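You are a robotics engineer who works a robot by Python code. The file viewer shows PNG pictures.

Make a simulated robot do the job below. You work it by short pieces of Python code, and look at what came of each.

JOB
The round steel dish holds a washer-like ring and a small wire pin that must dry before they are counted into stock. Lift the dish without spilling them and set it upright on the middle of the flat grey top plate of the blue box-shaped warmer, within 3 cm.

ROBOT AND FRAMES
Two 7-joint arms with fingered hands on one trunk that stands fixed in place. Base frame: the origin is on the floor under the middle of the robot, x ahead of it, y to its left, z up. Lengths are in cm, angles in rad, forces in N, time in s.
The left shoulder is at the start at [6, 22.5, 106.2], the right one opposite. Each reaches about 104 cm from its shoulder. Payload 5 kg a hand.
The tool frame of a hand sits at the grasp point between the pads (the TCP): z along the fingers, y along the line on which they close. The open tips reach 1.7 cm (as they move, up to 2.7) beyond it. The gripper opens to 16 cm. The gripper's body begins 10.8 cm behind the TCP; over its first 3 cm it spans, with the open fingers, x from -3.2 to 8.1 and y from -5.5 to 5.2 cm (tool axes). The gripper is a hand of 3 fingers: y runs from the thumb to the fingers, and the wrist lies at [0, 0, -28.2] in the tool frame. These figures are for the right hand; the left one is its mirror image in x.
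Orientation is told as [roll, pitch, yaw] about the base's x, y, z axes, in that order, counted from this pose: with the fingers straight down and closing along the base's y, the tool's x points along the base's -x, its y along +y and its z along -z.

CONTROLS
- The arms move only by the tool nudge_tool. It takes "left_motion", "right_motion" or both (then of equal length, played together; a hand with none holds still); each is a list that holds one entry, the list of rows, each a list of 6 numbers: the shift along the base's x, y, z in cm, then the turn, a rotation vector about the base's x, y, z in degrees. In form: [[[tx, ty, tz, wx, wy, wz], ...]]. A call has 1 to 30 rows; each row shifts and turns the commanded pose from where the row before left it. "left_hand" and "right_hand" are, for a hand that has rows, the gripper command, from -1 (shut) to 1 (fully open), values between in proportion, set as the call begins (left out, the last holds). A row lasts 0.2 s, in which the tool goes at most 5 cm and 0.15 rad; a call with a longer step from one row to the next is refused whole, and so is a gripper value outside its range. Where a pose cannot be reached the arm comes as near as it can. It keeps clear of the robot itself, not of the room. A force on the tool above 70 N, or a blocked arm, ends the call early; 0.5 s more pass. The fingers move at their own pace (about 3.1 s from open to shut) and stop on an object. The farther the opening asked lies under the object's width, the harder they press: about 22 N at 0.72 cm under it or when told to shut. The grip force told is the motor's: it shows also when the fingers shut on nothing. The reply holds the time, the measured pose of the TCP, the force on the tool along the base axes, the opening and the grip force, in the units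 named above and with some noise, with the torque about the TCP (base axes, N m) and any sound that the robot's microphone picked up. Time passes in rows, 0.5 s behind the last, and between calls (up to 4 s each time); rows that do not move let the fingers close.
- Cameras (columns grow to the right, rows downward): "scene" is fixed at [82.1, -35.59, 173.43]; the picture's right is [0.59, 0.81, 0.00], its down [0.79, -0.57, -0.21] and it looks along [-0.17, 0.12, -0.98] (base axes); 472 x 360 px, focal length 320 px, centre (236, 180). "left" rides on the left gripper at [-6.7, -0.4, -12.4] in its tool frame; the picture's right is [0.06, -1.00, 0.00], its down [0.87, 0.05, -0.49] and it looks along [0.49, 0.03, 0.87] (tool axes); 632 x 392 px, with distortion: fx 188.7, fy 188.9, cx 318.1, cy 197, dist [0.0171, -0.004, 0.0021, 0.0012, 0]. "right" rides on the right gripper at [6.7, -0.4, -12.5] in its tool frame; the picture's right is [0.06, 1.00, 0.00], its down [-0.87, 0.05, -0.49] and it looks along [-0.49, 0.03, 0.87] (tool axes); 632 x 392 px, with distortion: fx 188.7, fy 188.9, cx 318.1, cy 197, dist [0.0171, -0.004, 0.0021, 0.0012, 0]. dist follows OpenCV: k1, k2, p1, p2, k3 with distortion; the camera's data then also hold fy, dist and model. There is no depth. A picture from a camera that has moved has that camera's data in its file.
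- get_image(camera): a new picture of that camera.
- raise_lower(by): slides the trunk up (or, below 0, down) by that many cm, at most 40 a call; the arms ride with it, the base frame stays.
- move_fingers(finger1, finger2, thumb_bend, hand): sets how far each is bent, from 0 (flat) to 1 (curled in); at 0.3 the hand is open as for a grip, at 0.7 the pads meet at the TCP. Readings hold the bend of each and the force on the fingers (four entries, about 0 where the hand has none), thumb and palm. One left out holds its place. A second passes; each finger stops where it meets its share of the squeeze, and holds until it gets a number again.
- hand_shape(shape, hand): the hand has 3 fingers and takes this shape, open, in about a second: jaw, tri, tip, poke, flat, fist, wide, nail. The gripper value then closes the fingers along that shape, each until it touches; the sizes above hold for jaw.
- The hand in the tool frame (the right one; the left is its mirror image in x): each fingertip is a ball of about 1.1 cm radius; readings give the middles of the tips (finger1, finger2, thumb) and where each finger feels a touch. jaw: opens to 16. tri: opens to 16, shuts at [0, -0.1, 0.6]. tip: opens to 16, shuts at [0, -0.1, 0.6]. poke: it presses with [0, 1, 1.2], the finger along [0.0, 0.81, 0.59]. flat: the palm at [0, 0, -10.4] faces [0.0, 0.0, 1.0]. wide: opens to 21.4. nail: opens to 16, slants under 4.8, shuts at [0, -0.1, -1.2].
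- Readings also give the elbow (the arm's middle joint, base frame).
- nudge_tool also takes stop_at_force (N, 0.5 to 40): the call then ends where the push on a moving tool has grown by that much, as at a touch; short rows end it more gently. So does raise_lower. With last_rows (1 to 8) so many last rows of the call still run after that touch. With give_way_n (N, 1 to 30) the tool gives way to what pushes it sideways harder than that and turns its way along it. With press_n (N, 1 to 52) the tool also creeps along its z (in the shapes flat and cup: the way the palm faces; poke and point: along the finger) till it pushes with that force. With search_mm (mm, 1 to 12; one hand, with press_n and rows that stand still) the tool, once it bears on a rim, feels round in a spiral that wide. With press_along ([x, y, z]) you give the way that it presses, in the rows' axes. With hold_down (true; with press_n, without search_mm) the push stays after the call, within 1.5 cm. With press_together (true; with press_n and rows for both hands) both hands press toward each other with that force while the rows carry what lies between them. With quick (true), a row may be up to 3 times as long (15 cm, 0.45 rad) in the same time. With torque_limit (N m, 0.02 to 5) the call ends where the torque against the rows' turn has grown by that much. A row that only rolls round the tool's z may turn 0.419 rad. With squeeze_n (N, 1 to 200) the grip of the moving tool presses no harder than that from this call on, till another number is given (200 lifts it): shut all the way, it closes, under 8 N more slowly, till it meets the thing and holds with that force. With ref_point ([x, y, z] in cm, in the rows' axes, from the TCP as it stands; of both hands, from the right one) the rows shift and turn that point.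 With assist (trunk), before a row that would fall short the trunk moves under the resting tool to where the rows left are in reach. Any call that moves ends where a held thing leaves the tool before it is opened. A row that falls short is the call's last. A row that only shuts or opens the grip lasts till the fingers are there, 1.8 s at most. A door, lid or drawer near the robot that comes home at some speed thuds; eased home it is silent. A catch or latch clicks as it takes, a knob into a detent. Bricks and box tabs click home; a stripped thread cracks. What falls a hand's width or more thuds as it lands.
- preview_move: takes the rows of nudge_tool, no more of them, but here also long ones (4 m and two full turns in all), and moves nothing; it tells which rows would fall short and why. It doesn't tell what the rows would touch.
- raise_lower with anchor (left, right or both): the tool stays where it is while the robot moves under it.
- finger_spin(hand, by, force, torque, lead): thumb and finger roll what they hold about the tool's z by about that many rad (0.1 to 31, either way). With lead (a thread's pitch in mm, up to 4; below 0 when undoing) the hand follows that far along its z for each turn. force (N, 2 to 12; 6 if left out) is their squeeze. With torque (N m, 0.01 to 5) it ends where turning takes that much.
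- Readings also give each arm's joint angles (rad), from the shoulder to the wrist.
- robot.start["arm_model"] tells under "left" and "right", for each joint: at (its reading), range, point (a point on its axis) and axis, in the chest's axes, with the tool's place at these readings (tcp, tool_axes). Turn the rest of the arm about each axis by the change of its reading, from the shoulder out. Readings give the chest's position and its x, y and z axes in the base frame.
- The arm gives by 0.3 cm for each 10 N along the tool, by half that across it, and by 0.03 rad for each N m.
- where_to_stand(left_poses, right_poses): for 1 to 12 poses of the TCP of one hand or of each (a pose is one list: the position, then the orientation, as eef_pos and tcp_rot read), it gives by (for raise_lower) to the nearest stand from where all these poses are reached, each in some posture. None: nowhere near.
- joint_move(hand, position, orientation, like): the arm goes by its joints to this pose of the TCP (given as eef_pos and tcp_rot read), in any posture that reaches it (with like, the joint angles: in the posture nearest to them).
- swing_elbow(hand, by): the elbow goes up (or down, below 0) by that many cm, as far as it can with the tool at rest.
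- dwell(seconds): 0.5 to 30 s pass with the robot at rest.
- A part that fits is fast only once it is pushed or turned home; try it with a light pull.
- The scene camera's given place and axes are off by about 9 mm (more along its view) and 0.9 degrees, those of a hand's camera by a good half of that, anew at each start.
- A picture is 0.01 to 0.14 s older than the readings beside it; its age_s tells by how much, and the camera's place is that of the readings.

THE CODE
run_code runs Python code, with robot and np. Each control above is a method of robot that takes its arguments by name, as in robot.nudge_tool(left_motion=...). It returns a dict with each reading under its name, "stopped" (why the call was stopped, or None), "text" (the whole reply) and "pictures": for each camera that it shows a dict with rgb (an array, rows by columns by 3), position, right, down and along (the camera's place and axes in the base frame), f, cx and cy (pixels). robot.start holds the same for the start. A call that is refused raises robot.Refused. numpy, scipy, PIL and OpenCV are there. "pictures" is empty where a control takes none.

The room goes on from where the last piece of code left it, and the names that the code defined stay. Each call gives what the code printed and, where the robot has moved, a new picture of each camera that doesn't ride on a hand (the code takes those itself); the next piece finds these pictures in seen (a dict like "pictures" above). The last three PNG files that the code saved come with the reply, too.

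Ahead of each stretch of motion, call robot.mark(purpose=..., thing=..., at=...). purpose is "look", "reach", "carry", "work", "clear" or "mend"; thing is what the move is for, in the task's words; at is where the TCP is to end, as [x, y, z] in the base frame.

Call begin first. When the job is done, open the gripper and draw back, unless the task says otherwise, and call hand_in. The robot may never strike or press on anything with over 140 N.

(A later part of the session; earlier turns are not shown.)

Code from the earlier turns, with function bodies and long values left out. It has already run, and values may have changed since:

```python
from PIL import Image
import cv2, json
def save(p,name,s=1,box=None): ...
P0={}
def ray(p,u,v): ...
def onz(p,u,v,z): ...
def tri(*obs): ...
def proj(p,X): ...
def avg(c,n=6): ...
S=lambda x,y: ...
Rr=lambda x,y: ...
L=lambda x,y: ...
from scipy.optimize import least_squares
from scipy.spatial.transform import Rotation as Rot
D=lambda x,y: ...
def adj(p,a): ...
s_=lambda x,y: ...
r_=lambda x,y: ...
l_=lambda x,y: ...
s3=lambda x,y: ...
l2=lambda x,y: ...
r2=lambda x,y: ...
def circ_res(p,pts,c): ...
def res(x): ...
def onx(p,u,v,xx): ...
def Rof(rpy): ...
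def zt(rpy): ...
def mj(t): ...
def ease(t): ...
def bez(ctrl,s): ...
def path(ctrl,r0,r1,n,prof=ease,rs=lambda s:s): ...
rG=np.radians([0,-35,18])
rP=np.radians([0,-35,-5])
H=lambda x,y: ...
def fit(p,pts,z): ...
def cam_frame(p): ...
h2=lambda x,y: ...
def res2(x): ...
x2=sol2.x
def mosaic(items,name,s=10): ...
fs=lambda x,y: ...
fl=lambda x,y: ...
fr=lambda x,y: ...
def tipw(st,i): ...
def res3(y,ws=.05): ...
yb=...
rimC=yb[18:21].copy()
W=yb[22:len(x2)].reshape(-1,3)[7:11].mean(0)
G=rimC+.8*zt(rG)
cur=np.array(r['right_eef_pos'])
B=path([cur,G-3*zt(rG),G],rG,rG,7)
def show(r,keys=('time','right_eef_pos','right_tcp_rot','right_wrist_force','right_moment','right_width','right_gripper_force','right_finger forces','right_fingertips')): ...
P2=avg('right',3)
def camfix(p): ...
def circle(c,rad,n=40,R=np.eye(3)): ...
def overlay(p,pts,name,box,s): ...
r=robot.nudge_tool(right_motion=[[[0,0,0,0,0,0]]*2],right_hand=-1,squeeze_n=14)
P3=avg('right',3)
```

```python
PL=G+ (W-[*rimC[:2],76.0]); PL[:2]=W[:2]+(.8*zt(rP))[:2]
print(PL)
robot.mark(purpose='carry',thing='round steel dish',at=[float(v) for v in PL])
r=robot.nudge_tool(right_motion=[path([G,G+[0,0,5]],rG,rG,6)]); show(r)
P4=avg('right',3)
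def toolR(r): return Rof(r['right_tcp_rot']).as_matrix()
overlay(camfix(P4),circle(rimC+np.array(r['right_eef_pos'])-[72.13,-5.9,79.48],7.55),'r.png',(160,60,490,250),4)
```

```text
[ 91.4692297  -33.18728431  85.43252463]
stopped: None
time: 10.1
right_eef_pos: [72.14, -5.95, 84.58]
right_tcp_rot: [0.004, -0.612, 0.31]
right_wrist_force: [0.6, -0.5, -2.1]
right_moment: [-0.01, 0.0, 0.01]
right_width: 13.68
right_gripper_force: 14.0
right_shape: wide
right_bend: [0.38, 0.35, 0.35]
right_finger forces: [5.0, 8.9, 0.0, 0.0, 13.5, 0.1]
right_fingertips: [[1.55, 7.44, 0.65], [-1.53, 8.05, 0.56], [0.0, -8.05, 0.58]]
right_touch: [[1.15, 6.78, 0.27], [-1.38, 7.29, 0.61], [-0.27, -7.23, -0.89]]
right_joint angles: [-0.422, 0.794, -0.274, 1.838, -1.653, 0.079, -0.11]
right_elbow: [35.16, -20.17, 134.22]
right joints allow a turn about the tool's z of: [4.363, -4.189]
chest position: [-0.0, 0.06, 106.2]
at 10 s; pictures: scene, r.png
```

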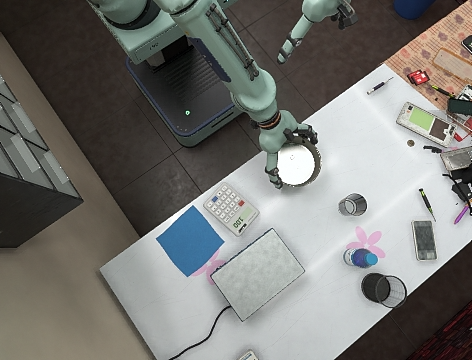

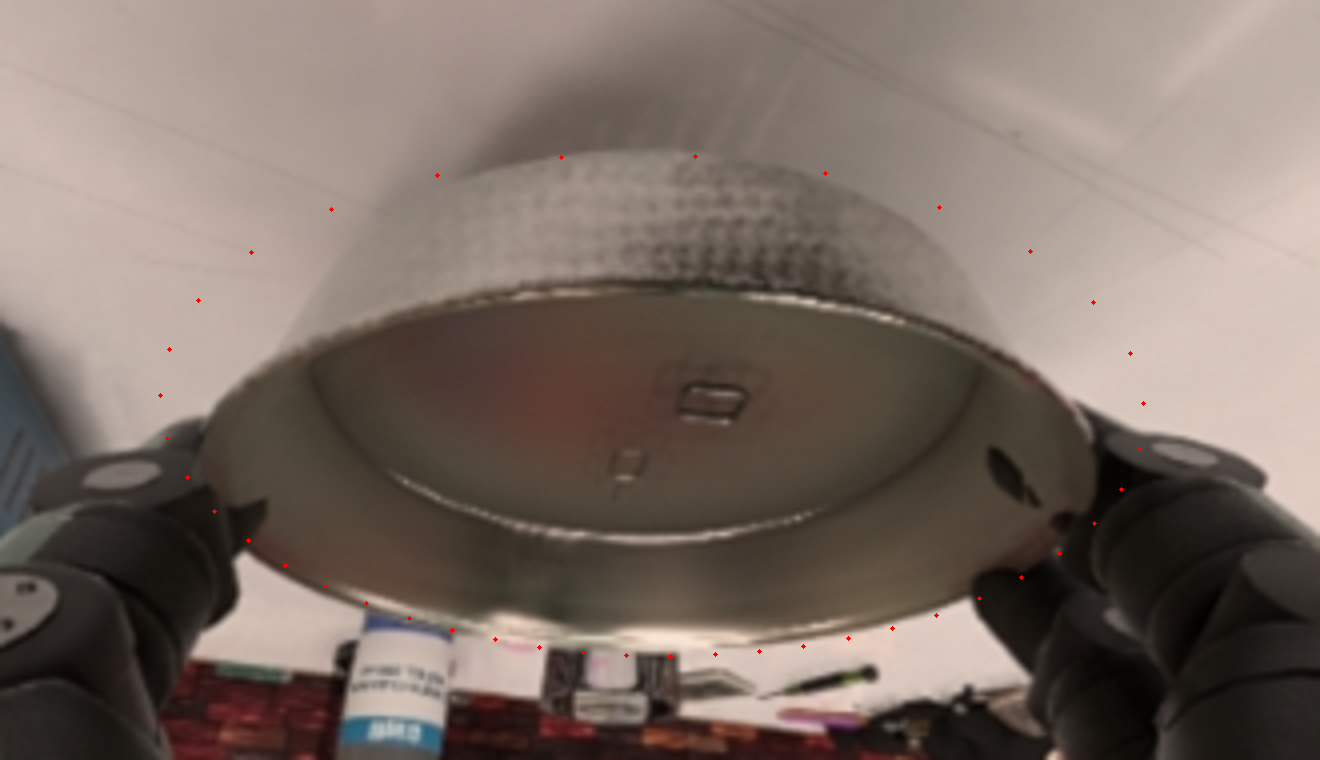

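```python
Q4=lambda x,y:(160+x/4-.5,60+y/4-.5)
def fitpose(p,pts,c0,rad=7.5,n0=(0,0)):
    def f(a):
        n=np.array([a[3],a[4],1]);n/=np.linalg.norm(n); e=[]
        for q in pts:
            o,d=ray(p,*q); X=o+d*((a[:3]-o)@n)/(d@n); e.append(np.linalg.norm(X-a[:3])-rad)
        return e
    s=least_squares(f,[*c0,*n0]); return s.x[:3].round(2),np.degrees(np.arctan(s.x[3:])).round(1),np.std(s.fun).round(3)
rim3=[Q4(*q) for q in [(173,410),(185,355),(230,295),(310,243),(420,200),(560,174),(660,170),(780,178),(900,203),(1010,250),(1095,320),(1135,385),(1143,440),(905,632),(800,653),(680,661),(560,652),(440,627),(340,595),(270,552)]]
rim4=[Q4(*q) for q in [(200,460),(215,412),(270,365),(350,326),(450,297),(560,282),(660,280),(780,289),(900,314),(1000,353),(1070,402),(1096,460),(930,605),(840,631),(740,646),(640,648),(520,640),(420,619),(330,587),(270,553)]]
print('before',fitpose(camfix(P3),rim3,rimC))
print('now',fitpose(camfix(P4),rim4,rimC+[0,0,5]))
S4=avg('scene',3); save(S4,'s.png',12,(255,115,335,200))
P4b=avg('right',3); print(np.abs(P4b['rgb'].astype(int)-P4['rgb']).mean())
```

```text
before (array([71.72, -6.03, 80.16]), array([-0.1, -0.2]), np.float64(0.048))
now (array([72.85, -5.67, 84.96]), array([2.3, 1.9]), np.float64(0.066))
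1.9694604107465772
at 10 s; pictures: s.png
```

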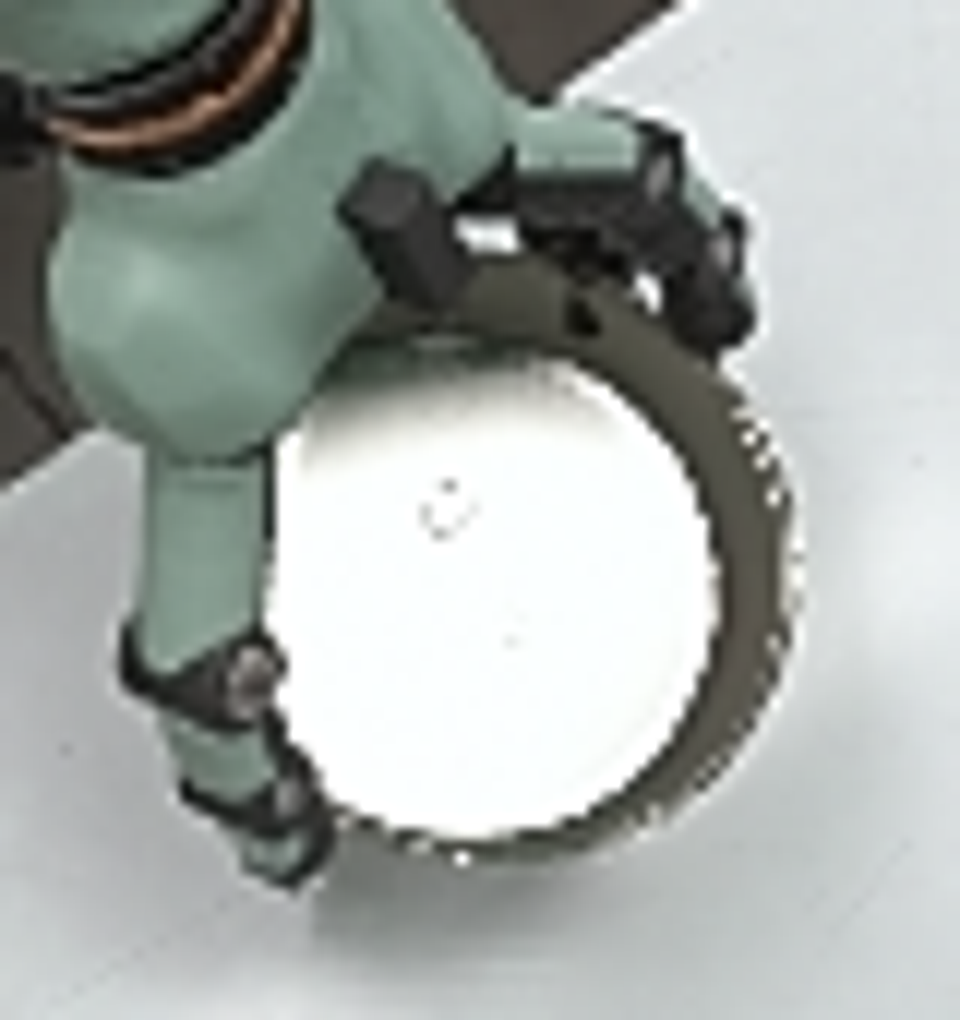

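```python
r=robot.dwell(seconds=1.0); show(r)
P5=avg('right',3)
def Rn(ang):
    n=np.array([*np.tan(np.radians(ang)),1]);n/=np.linalg.norm(n); ax=np.cross([0,0,1],n)
    return Rot.from_rotvec(ax/np.linalg.norm(ax)*np.arccos(n[2])).as_matrix()
c4,a4,_=fitpose(camfix(P4),rim4,rimC+[0,0,5])
overlay(camfix(P5),circle(c4,7.5,R=Rn(a4)),'r.png',(160,60,490,250),4)
CS=lambda p:adj(p,yb[:6])
overlay(CS(avg('scene',3)),circle(c4,7.5,R=Rn(a4)),'s.png',(255,115,335,200),10)
```

```text
stopped: None
time: 11.1
right_eef_pos: [72.25, -6.03, 84.56]
right_tcp_rot: [0.003, -0.611, 0.312]
right_wrist_force: [-0.7, 0.7, -2.1]
right_mean force: [-0.01, 0.07, -2.85]
right_moment: [-0.01, -0.01, 0.02]
right_width: 13.84
right_gripper_force: 13.9
right_shape: wide
right_bend: [0.37, 0.35, 0.35]
right_finger forces: [4.6, 9.3, 0.1, 0.0, 13.4, 0.1]
right_fingertips: [[1.55, 7.44, 0.65], [-1.53, 8.05, 0.56], [0.0, -8.05, 0.58]]
right_touch: [[1.12, 6.79, 0.43], [-1.4, 7.27, 0.6], [-0.18, -7.23, -0.9]]
right_joint angles: [-0.422, 0.794, -0.274, 1.838, -1.656, 0.08, -0.108]
right_elbow: [34.99, -19.95, 134.23]
chest position: [-0.0, 0.05, 106.2]
at 11 s; pictures: scene, r.png, s.png
```

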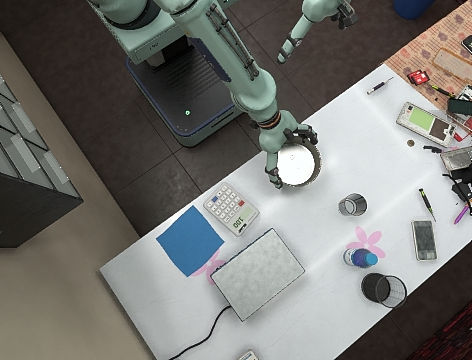

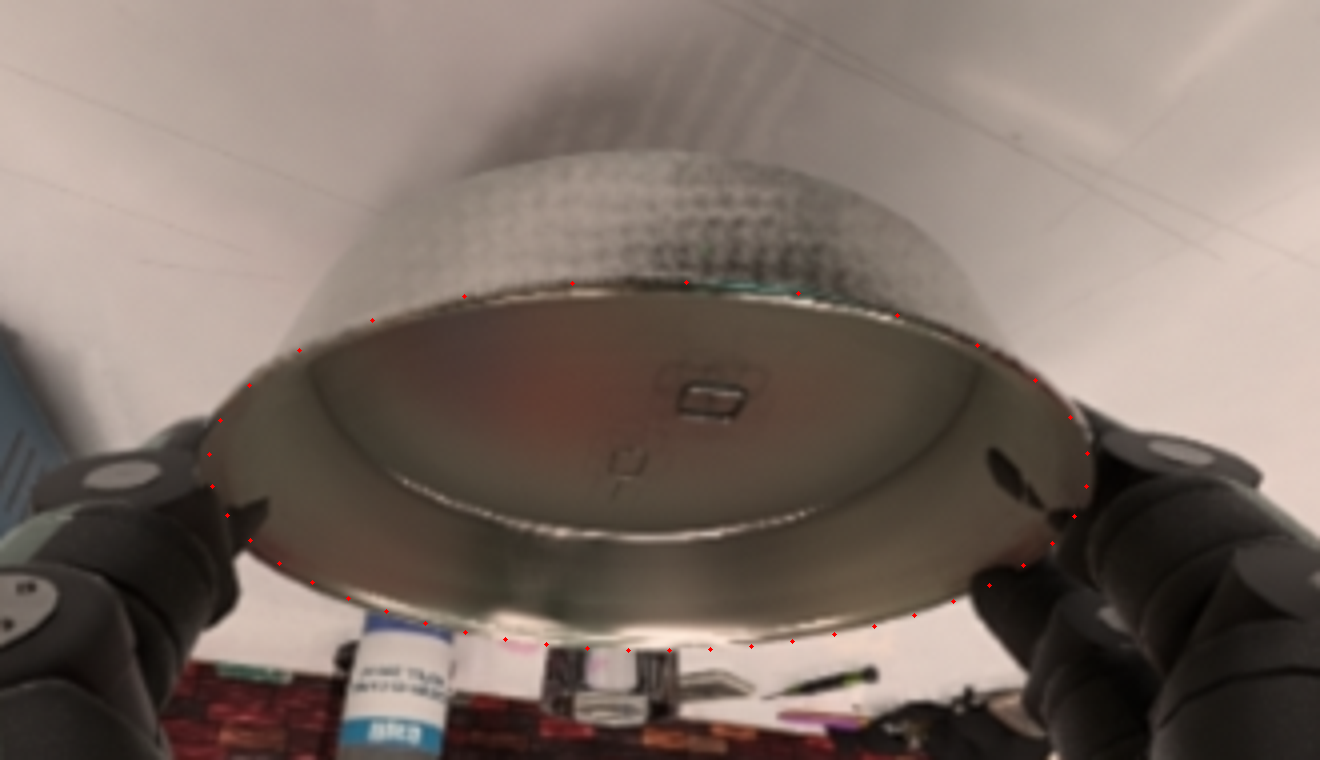

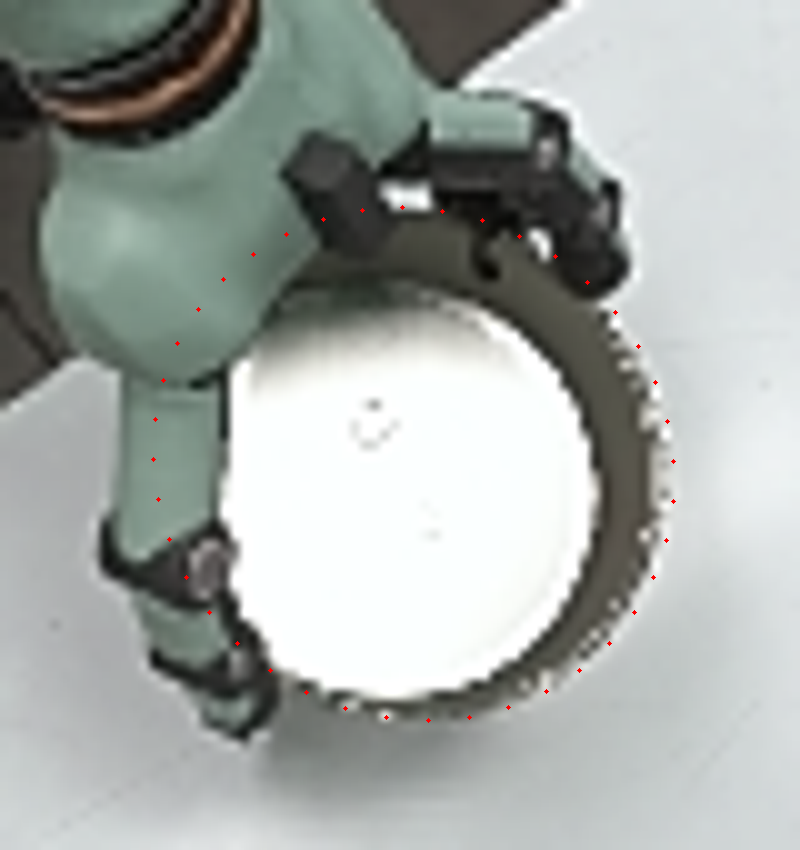

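```python
pc=G+[0,0,5]; Rc=Rof(rG)
lev=Rot.from_matrix(Rn(a4).T); dR=Rot.from_euler('z',-23,degrees=True)*lev
rP2=(dR*Rc).as_euler('xyz'); off=dR.apply([0.65,0.22,0.40])
PL=W+[0,0,4.1]-off
print(np.degrees(rP2),off,PL)
Cc=path([pc,pc+[0,0,7.5],PL+[-5,7,5],PL+[0,0,1.8]],rG,rP2,24)
pts=pc+np.cumsum(np.array(Cc)[:,:3],0); print(pts[::2].round(1))
print(robot.preview_move(right_motion=[Cc+[[0,0,-2.5,0,0,0]]])['text'])
```

```text
[  1.38537672 -37.76567443  -5.82204   ] [ 0.66351046 -0.0576407   0.43281799] [ 90.34860419 -33.08965122  85.70698636]
[[ 72.2  -5.9  84.5]
 [ 72.3  -6.1  85.7]
 [ 73.1  -7.4  87.4]
 [ 74.7  -9.8  88.8]
 [ 76.9 -13.1  89.6]
 [ 79.3 -16.8  90. ]
 [ 81.9 -20.6  89.9]
 [ 84.3 -24.3  89.6]
 [ 86.5 -27.6  89.1]
 [ 88.3 -30.2  88.5]
 [ 89.6 -32.1  87.9]
 [ 90.3 -33.   87.6]]
every row is in reach
right fingertips at the last pose, as now bent (base frame): [[90.2, -25.6, 83.8], [92.6, -25.3, 85.8], [90.0, -41.2, 84.5]]
at 11 s; pictures: scene
```

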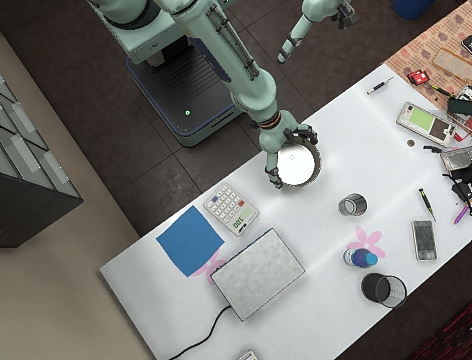

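```python
robot.mark(purpose='carry',thing='round steel dish',at=[float(v) for v in PL])
r=robot.nudge_tool(right_motion=[Cc]); show(r)
P6=avg('right',3); S6=avg('scene',3)
cE=np.array(r['right_eef_pos'])+off
overlay(camfix(P6),circle(cE,7.5),'r.png',(160,60,490,250),4)
overlay(CS(S6),np.vstack([circle(cE,7.5),W]),'s.png',(195,215,320,335),8)
save(P6,'r2.png',2)
```

```text
stopped: None
time: 16.2
right_eef_pos: [90.41, -33.12, 87.56]
right_tcp_rot: [0.023, -0.657, -0.099]
right_wrist_force: [0.4, 0.0, -3.0]
right_moment: [0.01, 0.03, 0.02]
right_width: 13.85
right_gripper_force: 14.6
right_shape: wide
right_bend: [0.37, 0.35, 0.35]
right_finger forces: [4.3, 9.6, 0.1, 0.0, 13.2, 0.0]
right_fingertips: [[1.55, 7.44, 0.65], [-1.53, 8.05, 0.56], [0.0, -8.05, 0.58]]
right_touch: [[1.07, 6.85, 0.43], [-1.48, 7.26, 0.69], [-0.15, -7.11, -0.9]]
right_joint angles: [0.208, 0.949, 0.187, 1.133, -1.019, 0.552, -1.218]
right_elbow: [40.38, -35.53, 122.86]
right joints allow a turn about the tool's z of: [5.585, -1.92]
chest position: [-0.0, 0.04, 106.2]
at 16 s; pictures: scene, r.png, s.png, r2.png
```

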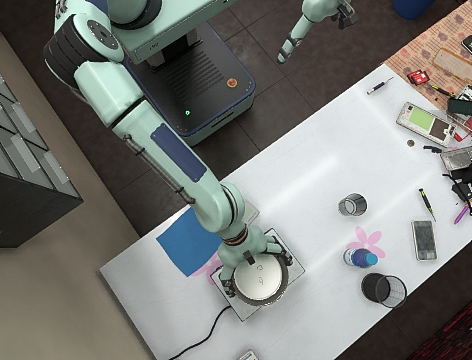

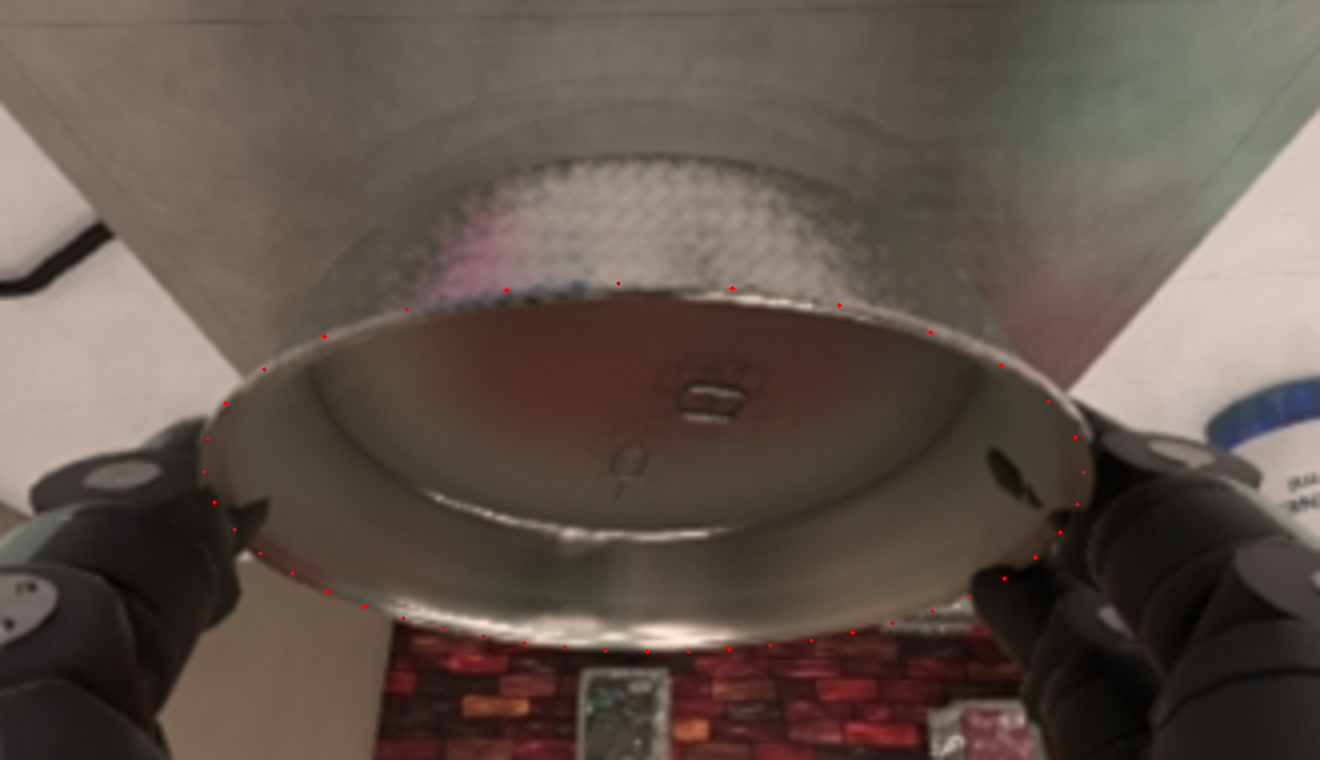

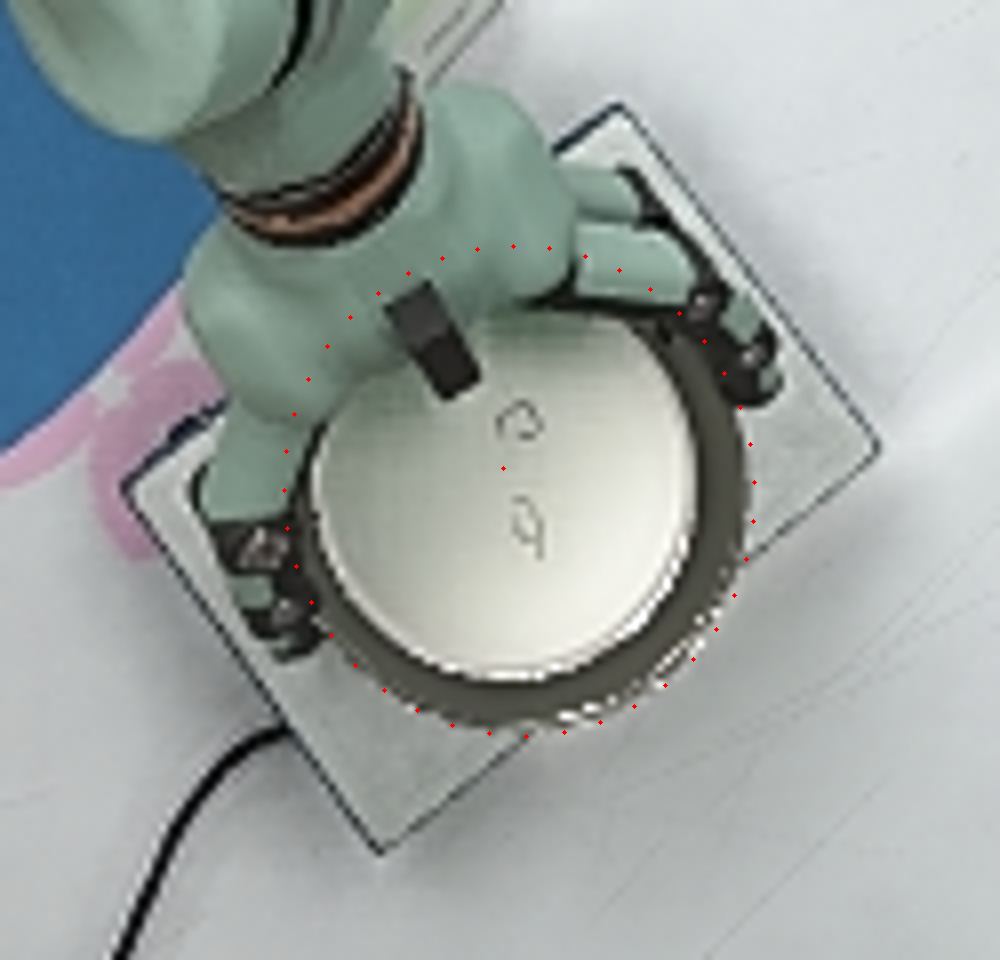

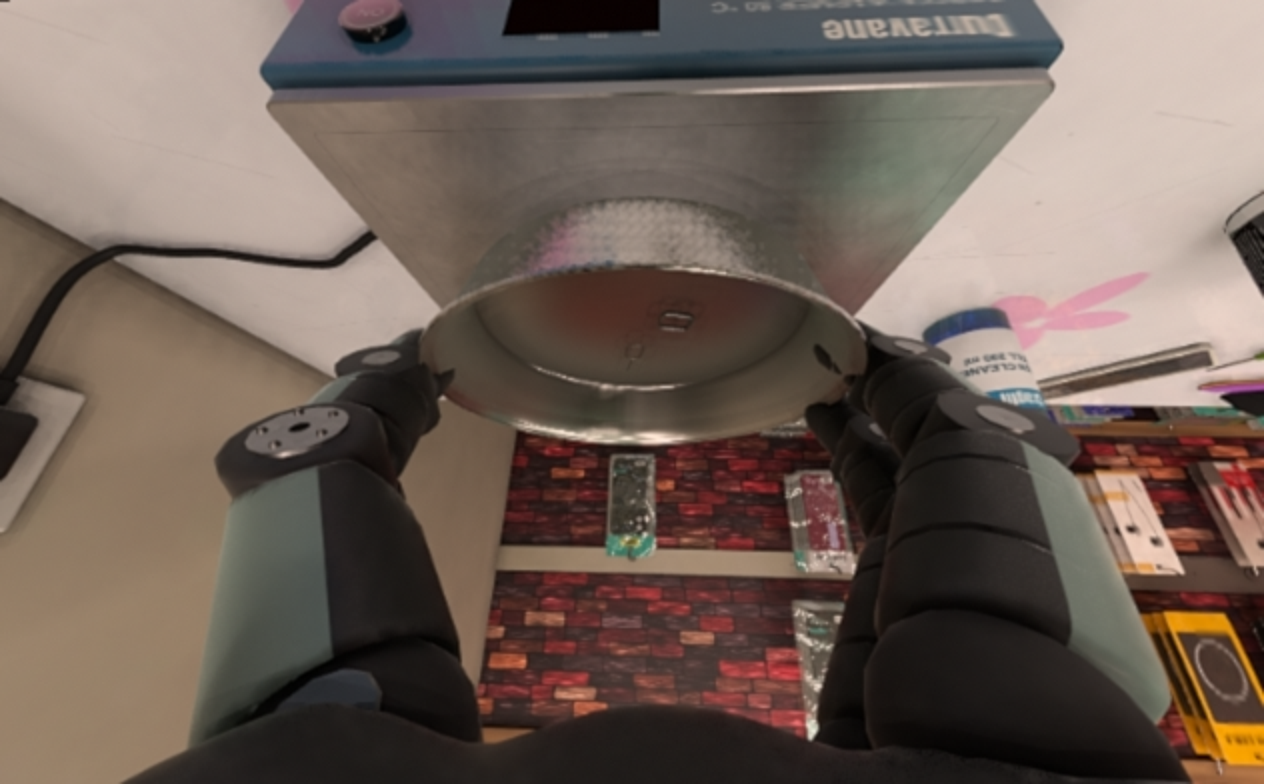

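```python
c6=camfix(P6)
print([tri((CS(P0['scene']),*s_(*a)[1:]),(c6,b[0]/2-.5,b[1]/2-.5)) for a,b in [((399,908),(268,104)),((763,625),(1054,88))]])
rows=[[0,0,-d,0,0,0] for d in [.4,.45,.35,.25,.2,.15,.15,.15,.15,.15]]
r=robot.nudge_tool(right_motion=[rows],stop_at_force=3); show(r)
P7=avg('right',3); save(P7,'r2.png',2)
```

```text
[(array([ 84.02329453, -43.73102018,  81.81281003]), [np.float64(0.011995531489905401), np.float64(0.011995531489930747)]), (array([ 83.85979674, -22.67970889,  82.40501623]), [np.float64(0.027485138799031455), np.float64(0.027485138799017424)])]
stopped: stopped in row 8 (right hand): the force on the tool changed by as much as was asked; the commanded pose now lies on the row's line, as far along as the tool got
time: 18.4
right_eef_pos: [90.37, -33.12, 85.96]
right_tcp_rot: [0.024, -0.657, -0.099]
right_wrist_force: [-0.5, 0.6, -1.1]
right_moment: [0.07, -0.02, 0.01]
right_width: 13.84
right_gripper_force: 13.8
right_shape: wide
right_bend: [0.37, 0.35, 0.35]
right_finger forces: [3.8, 10.2, 0.0, 0.0, 13.4, 0.0]
right_fingertips: [[1.55, 7.44, 0.65], [-1.53, 8.05, 0.56], [0.0, -8.05, 0.58]]
right_touch: [[1.16, 6.72, 0.44], [-1.42, 7.27, 0.61], [-0.17, -7.25, -1.04]]
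right_joint angles: [0.211, 0.969, 0.171, 1.14, -1.025, 0.515, -1.189]
right_elbow: [40.82, -35.37, 122.24]
right joints allow a turn about the tool's z of: [5.585, -1.92]
chest position: [-0.01, 0.04, 106.2]
stopped in row 8 (right hand): the force on the tool changed by as much as was asked; the commanded pose now lies on the row's line, as far along as the tool got
at 18 s; pictures: scene, r2.png
```

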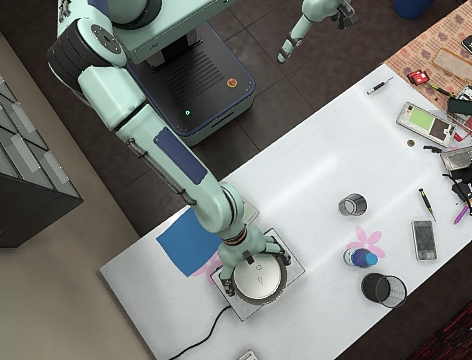

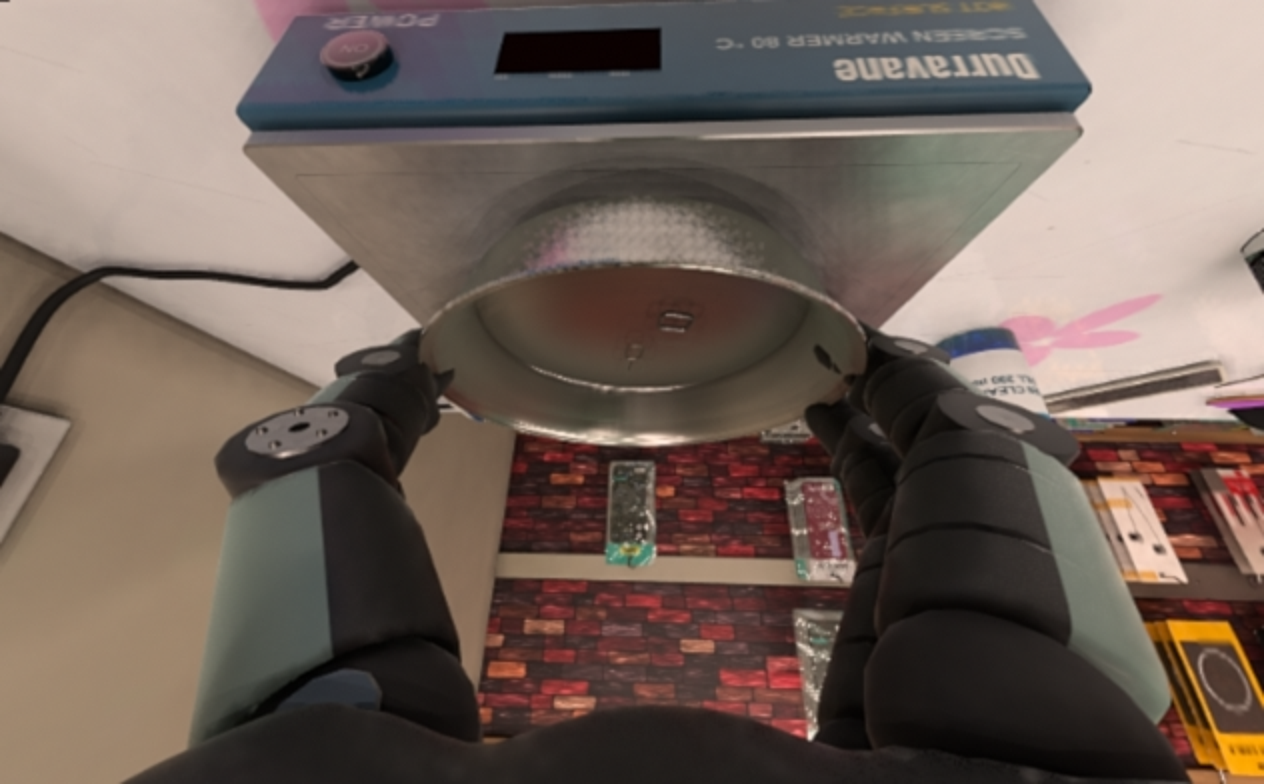

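```python
cur=np.array(r['right_eef_pos']); END=cur-15*zt(rP2)+[-3,0,1]
robot.mark(purpose='clear',thing='round steel dish',at=[float(v) for v in END])
rows=[[0,0,-.08,0,0,0]]+[[0,0,0,0,0,0]]*4+path([cur,cur-9*zt(rP2),END],rP2,rP2,10)
r=robot.nudge_tool(right_motion=[rows],right_hand=0.85); show(r)
P8=avg('right',4); S8=avg('scene',4)
save(P8,'r2.png',6,(225,70,425,230))
overlay(CS(S8),np.vstack([circle(W+[0,0,4.1],7.5),W]),'s.png',(195,215,320,335),8)
im=Image.new('RGB',(1416*2//2*1,540)); 
a=Image.fromarray(P0['scene']['rgb']).resize((708,540),Image.BICUBIC); b=Image.fromarray(S8['rgb']).resize((708,540),Image.BICUBIC)
im.paste(a,(0,0)); im.paste(b,(708,0)); im.save('cmp.png')
```

```text
stopped: None
time: 23.4
right_eef_pos: [78.2, -32.43, 98.59]
right_tcp_rot: [0.023, -0.659, -0.099]
right_wrist_force: [0.4, -0.4, 0.9]
right_moment: [0.01, 0.01, 0.02]
right_width: 19.79
right_gripper_force: 0.0
right_shape: wide
right_bend: [0.16, 0.15, 0.01]
right_finger forces: [0.0, 0.0, 0.0, 0.0, 0.0, 0.0]
right_fingertips: [[1.57, 10.91, -0.74], [-1.53, 11.02, -0.6], [0.05, -11.12, -0.81]]
right_joint angles: [0.15, 0.522, 0.124, 1.63, -1.031, 0.494, -1.056]
right_elbow: [29.28, -36.63, 136.28]
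right joints allow a turn about the tool's z of: [5.934, -2.094]
chest position: [-0.02, 0.05, 106.2]
at 23 s; pictures: scene, r2.png, s.png, cmp.png
```

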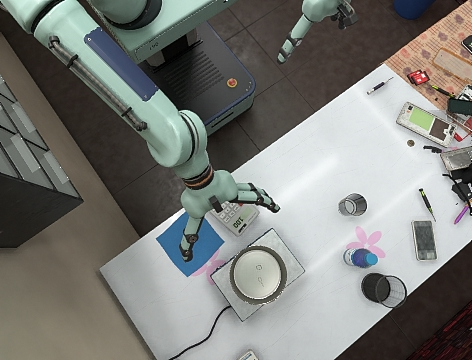

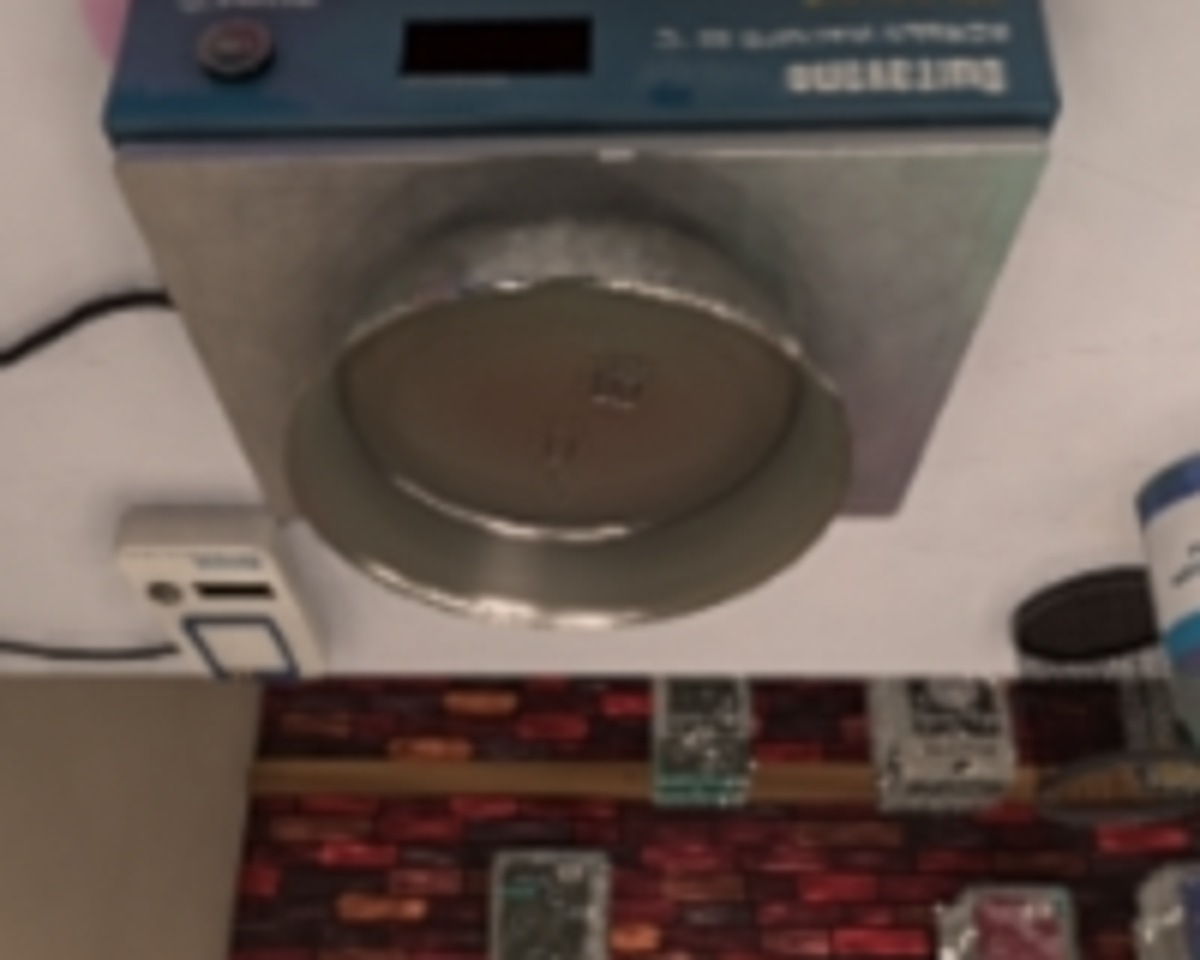

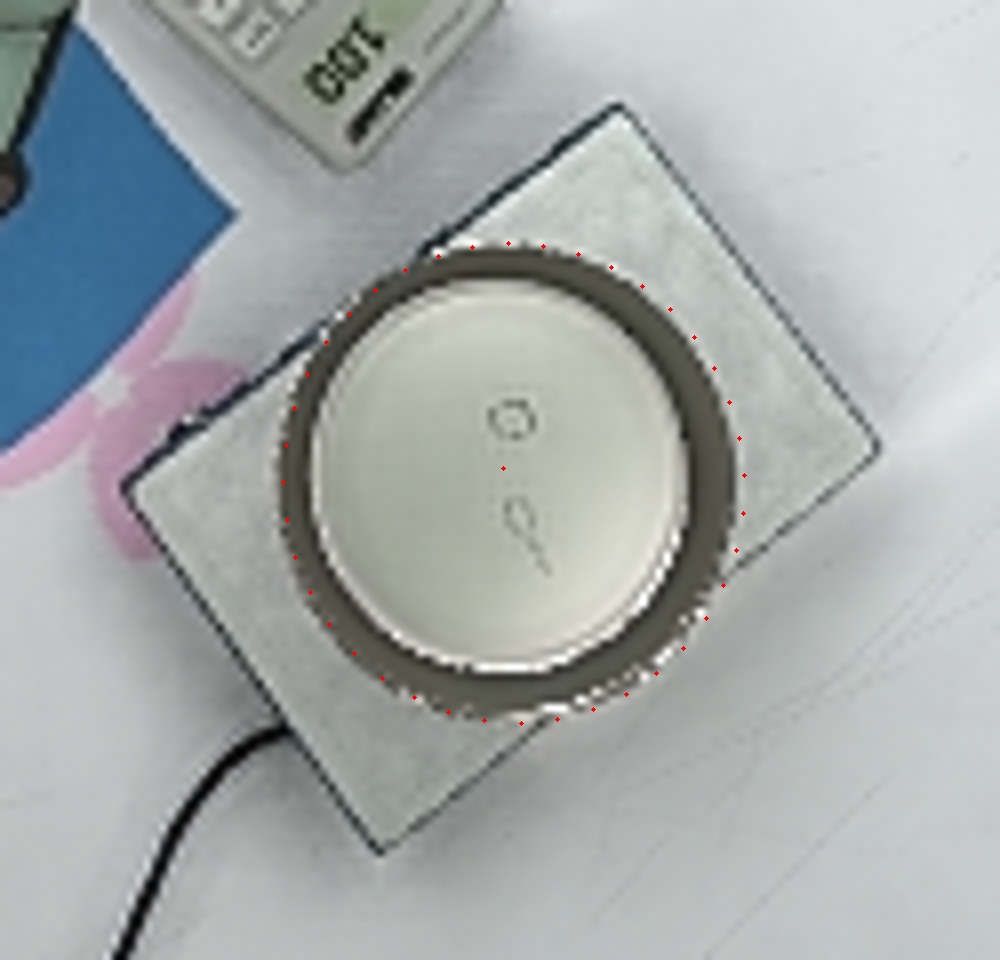

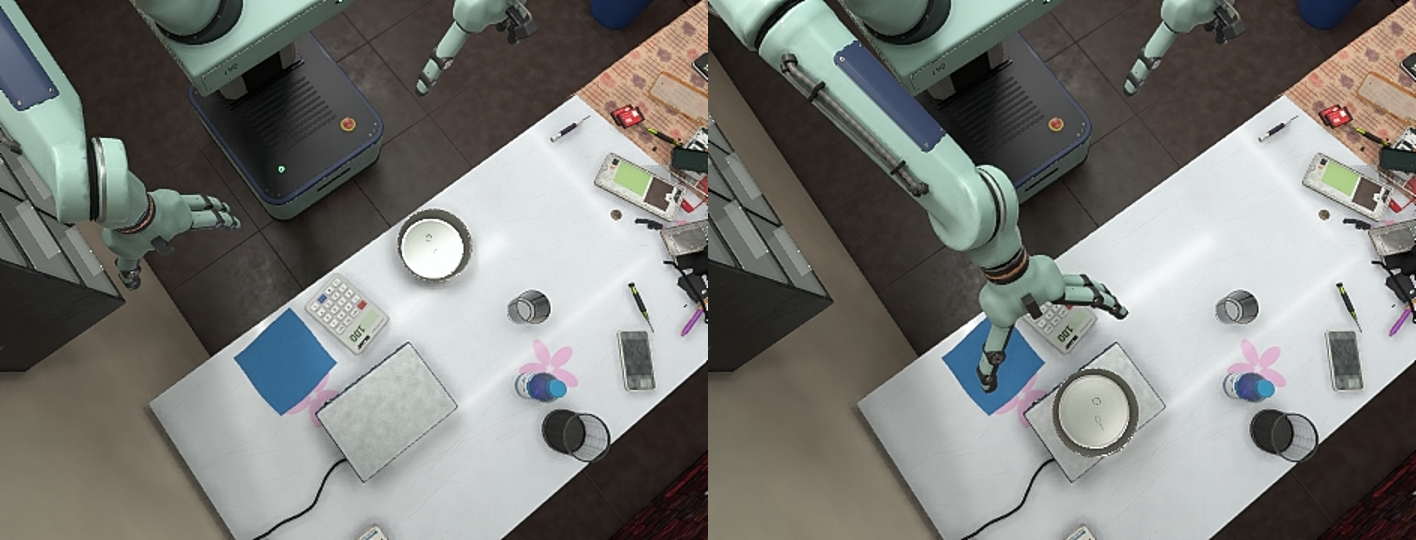

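Request:
hand_in()

```text
Handed in.
```

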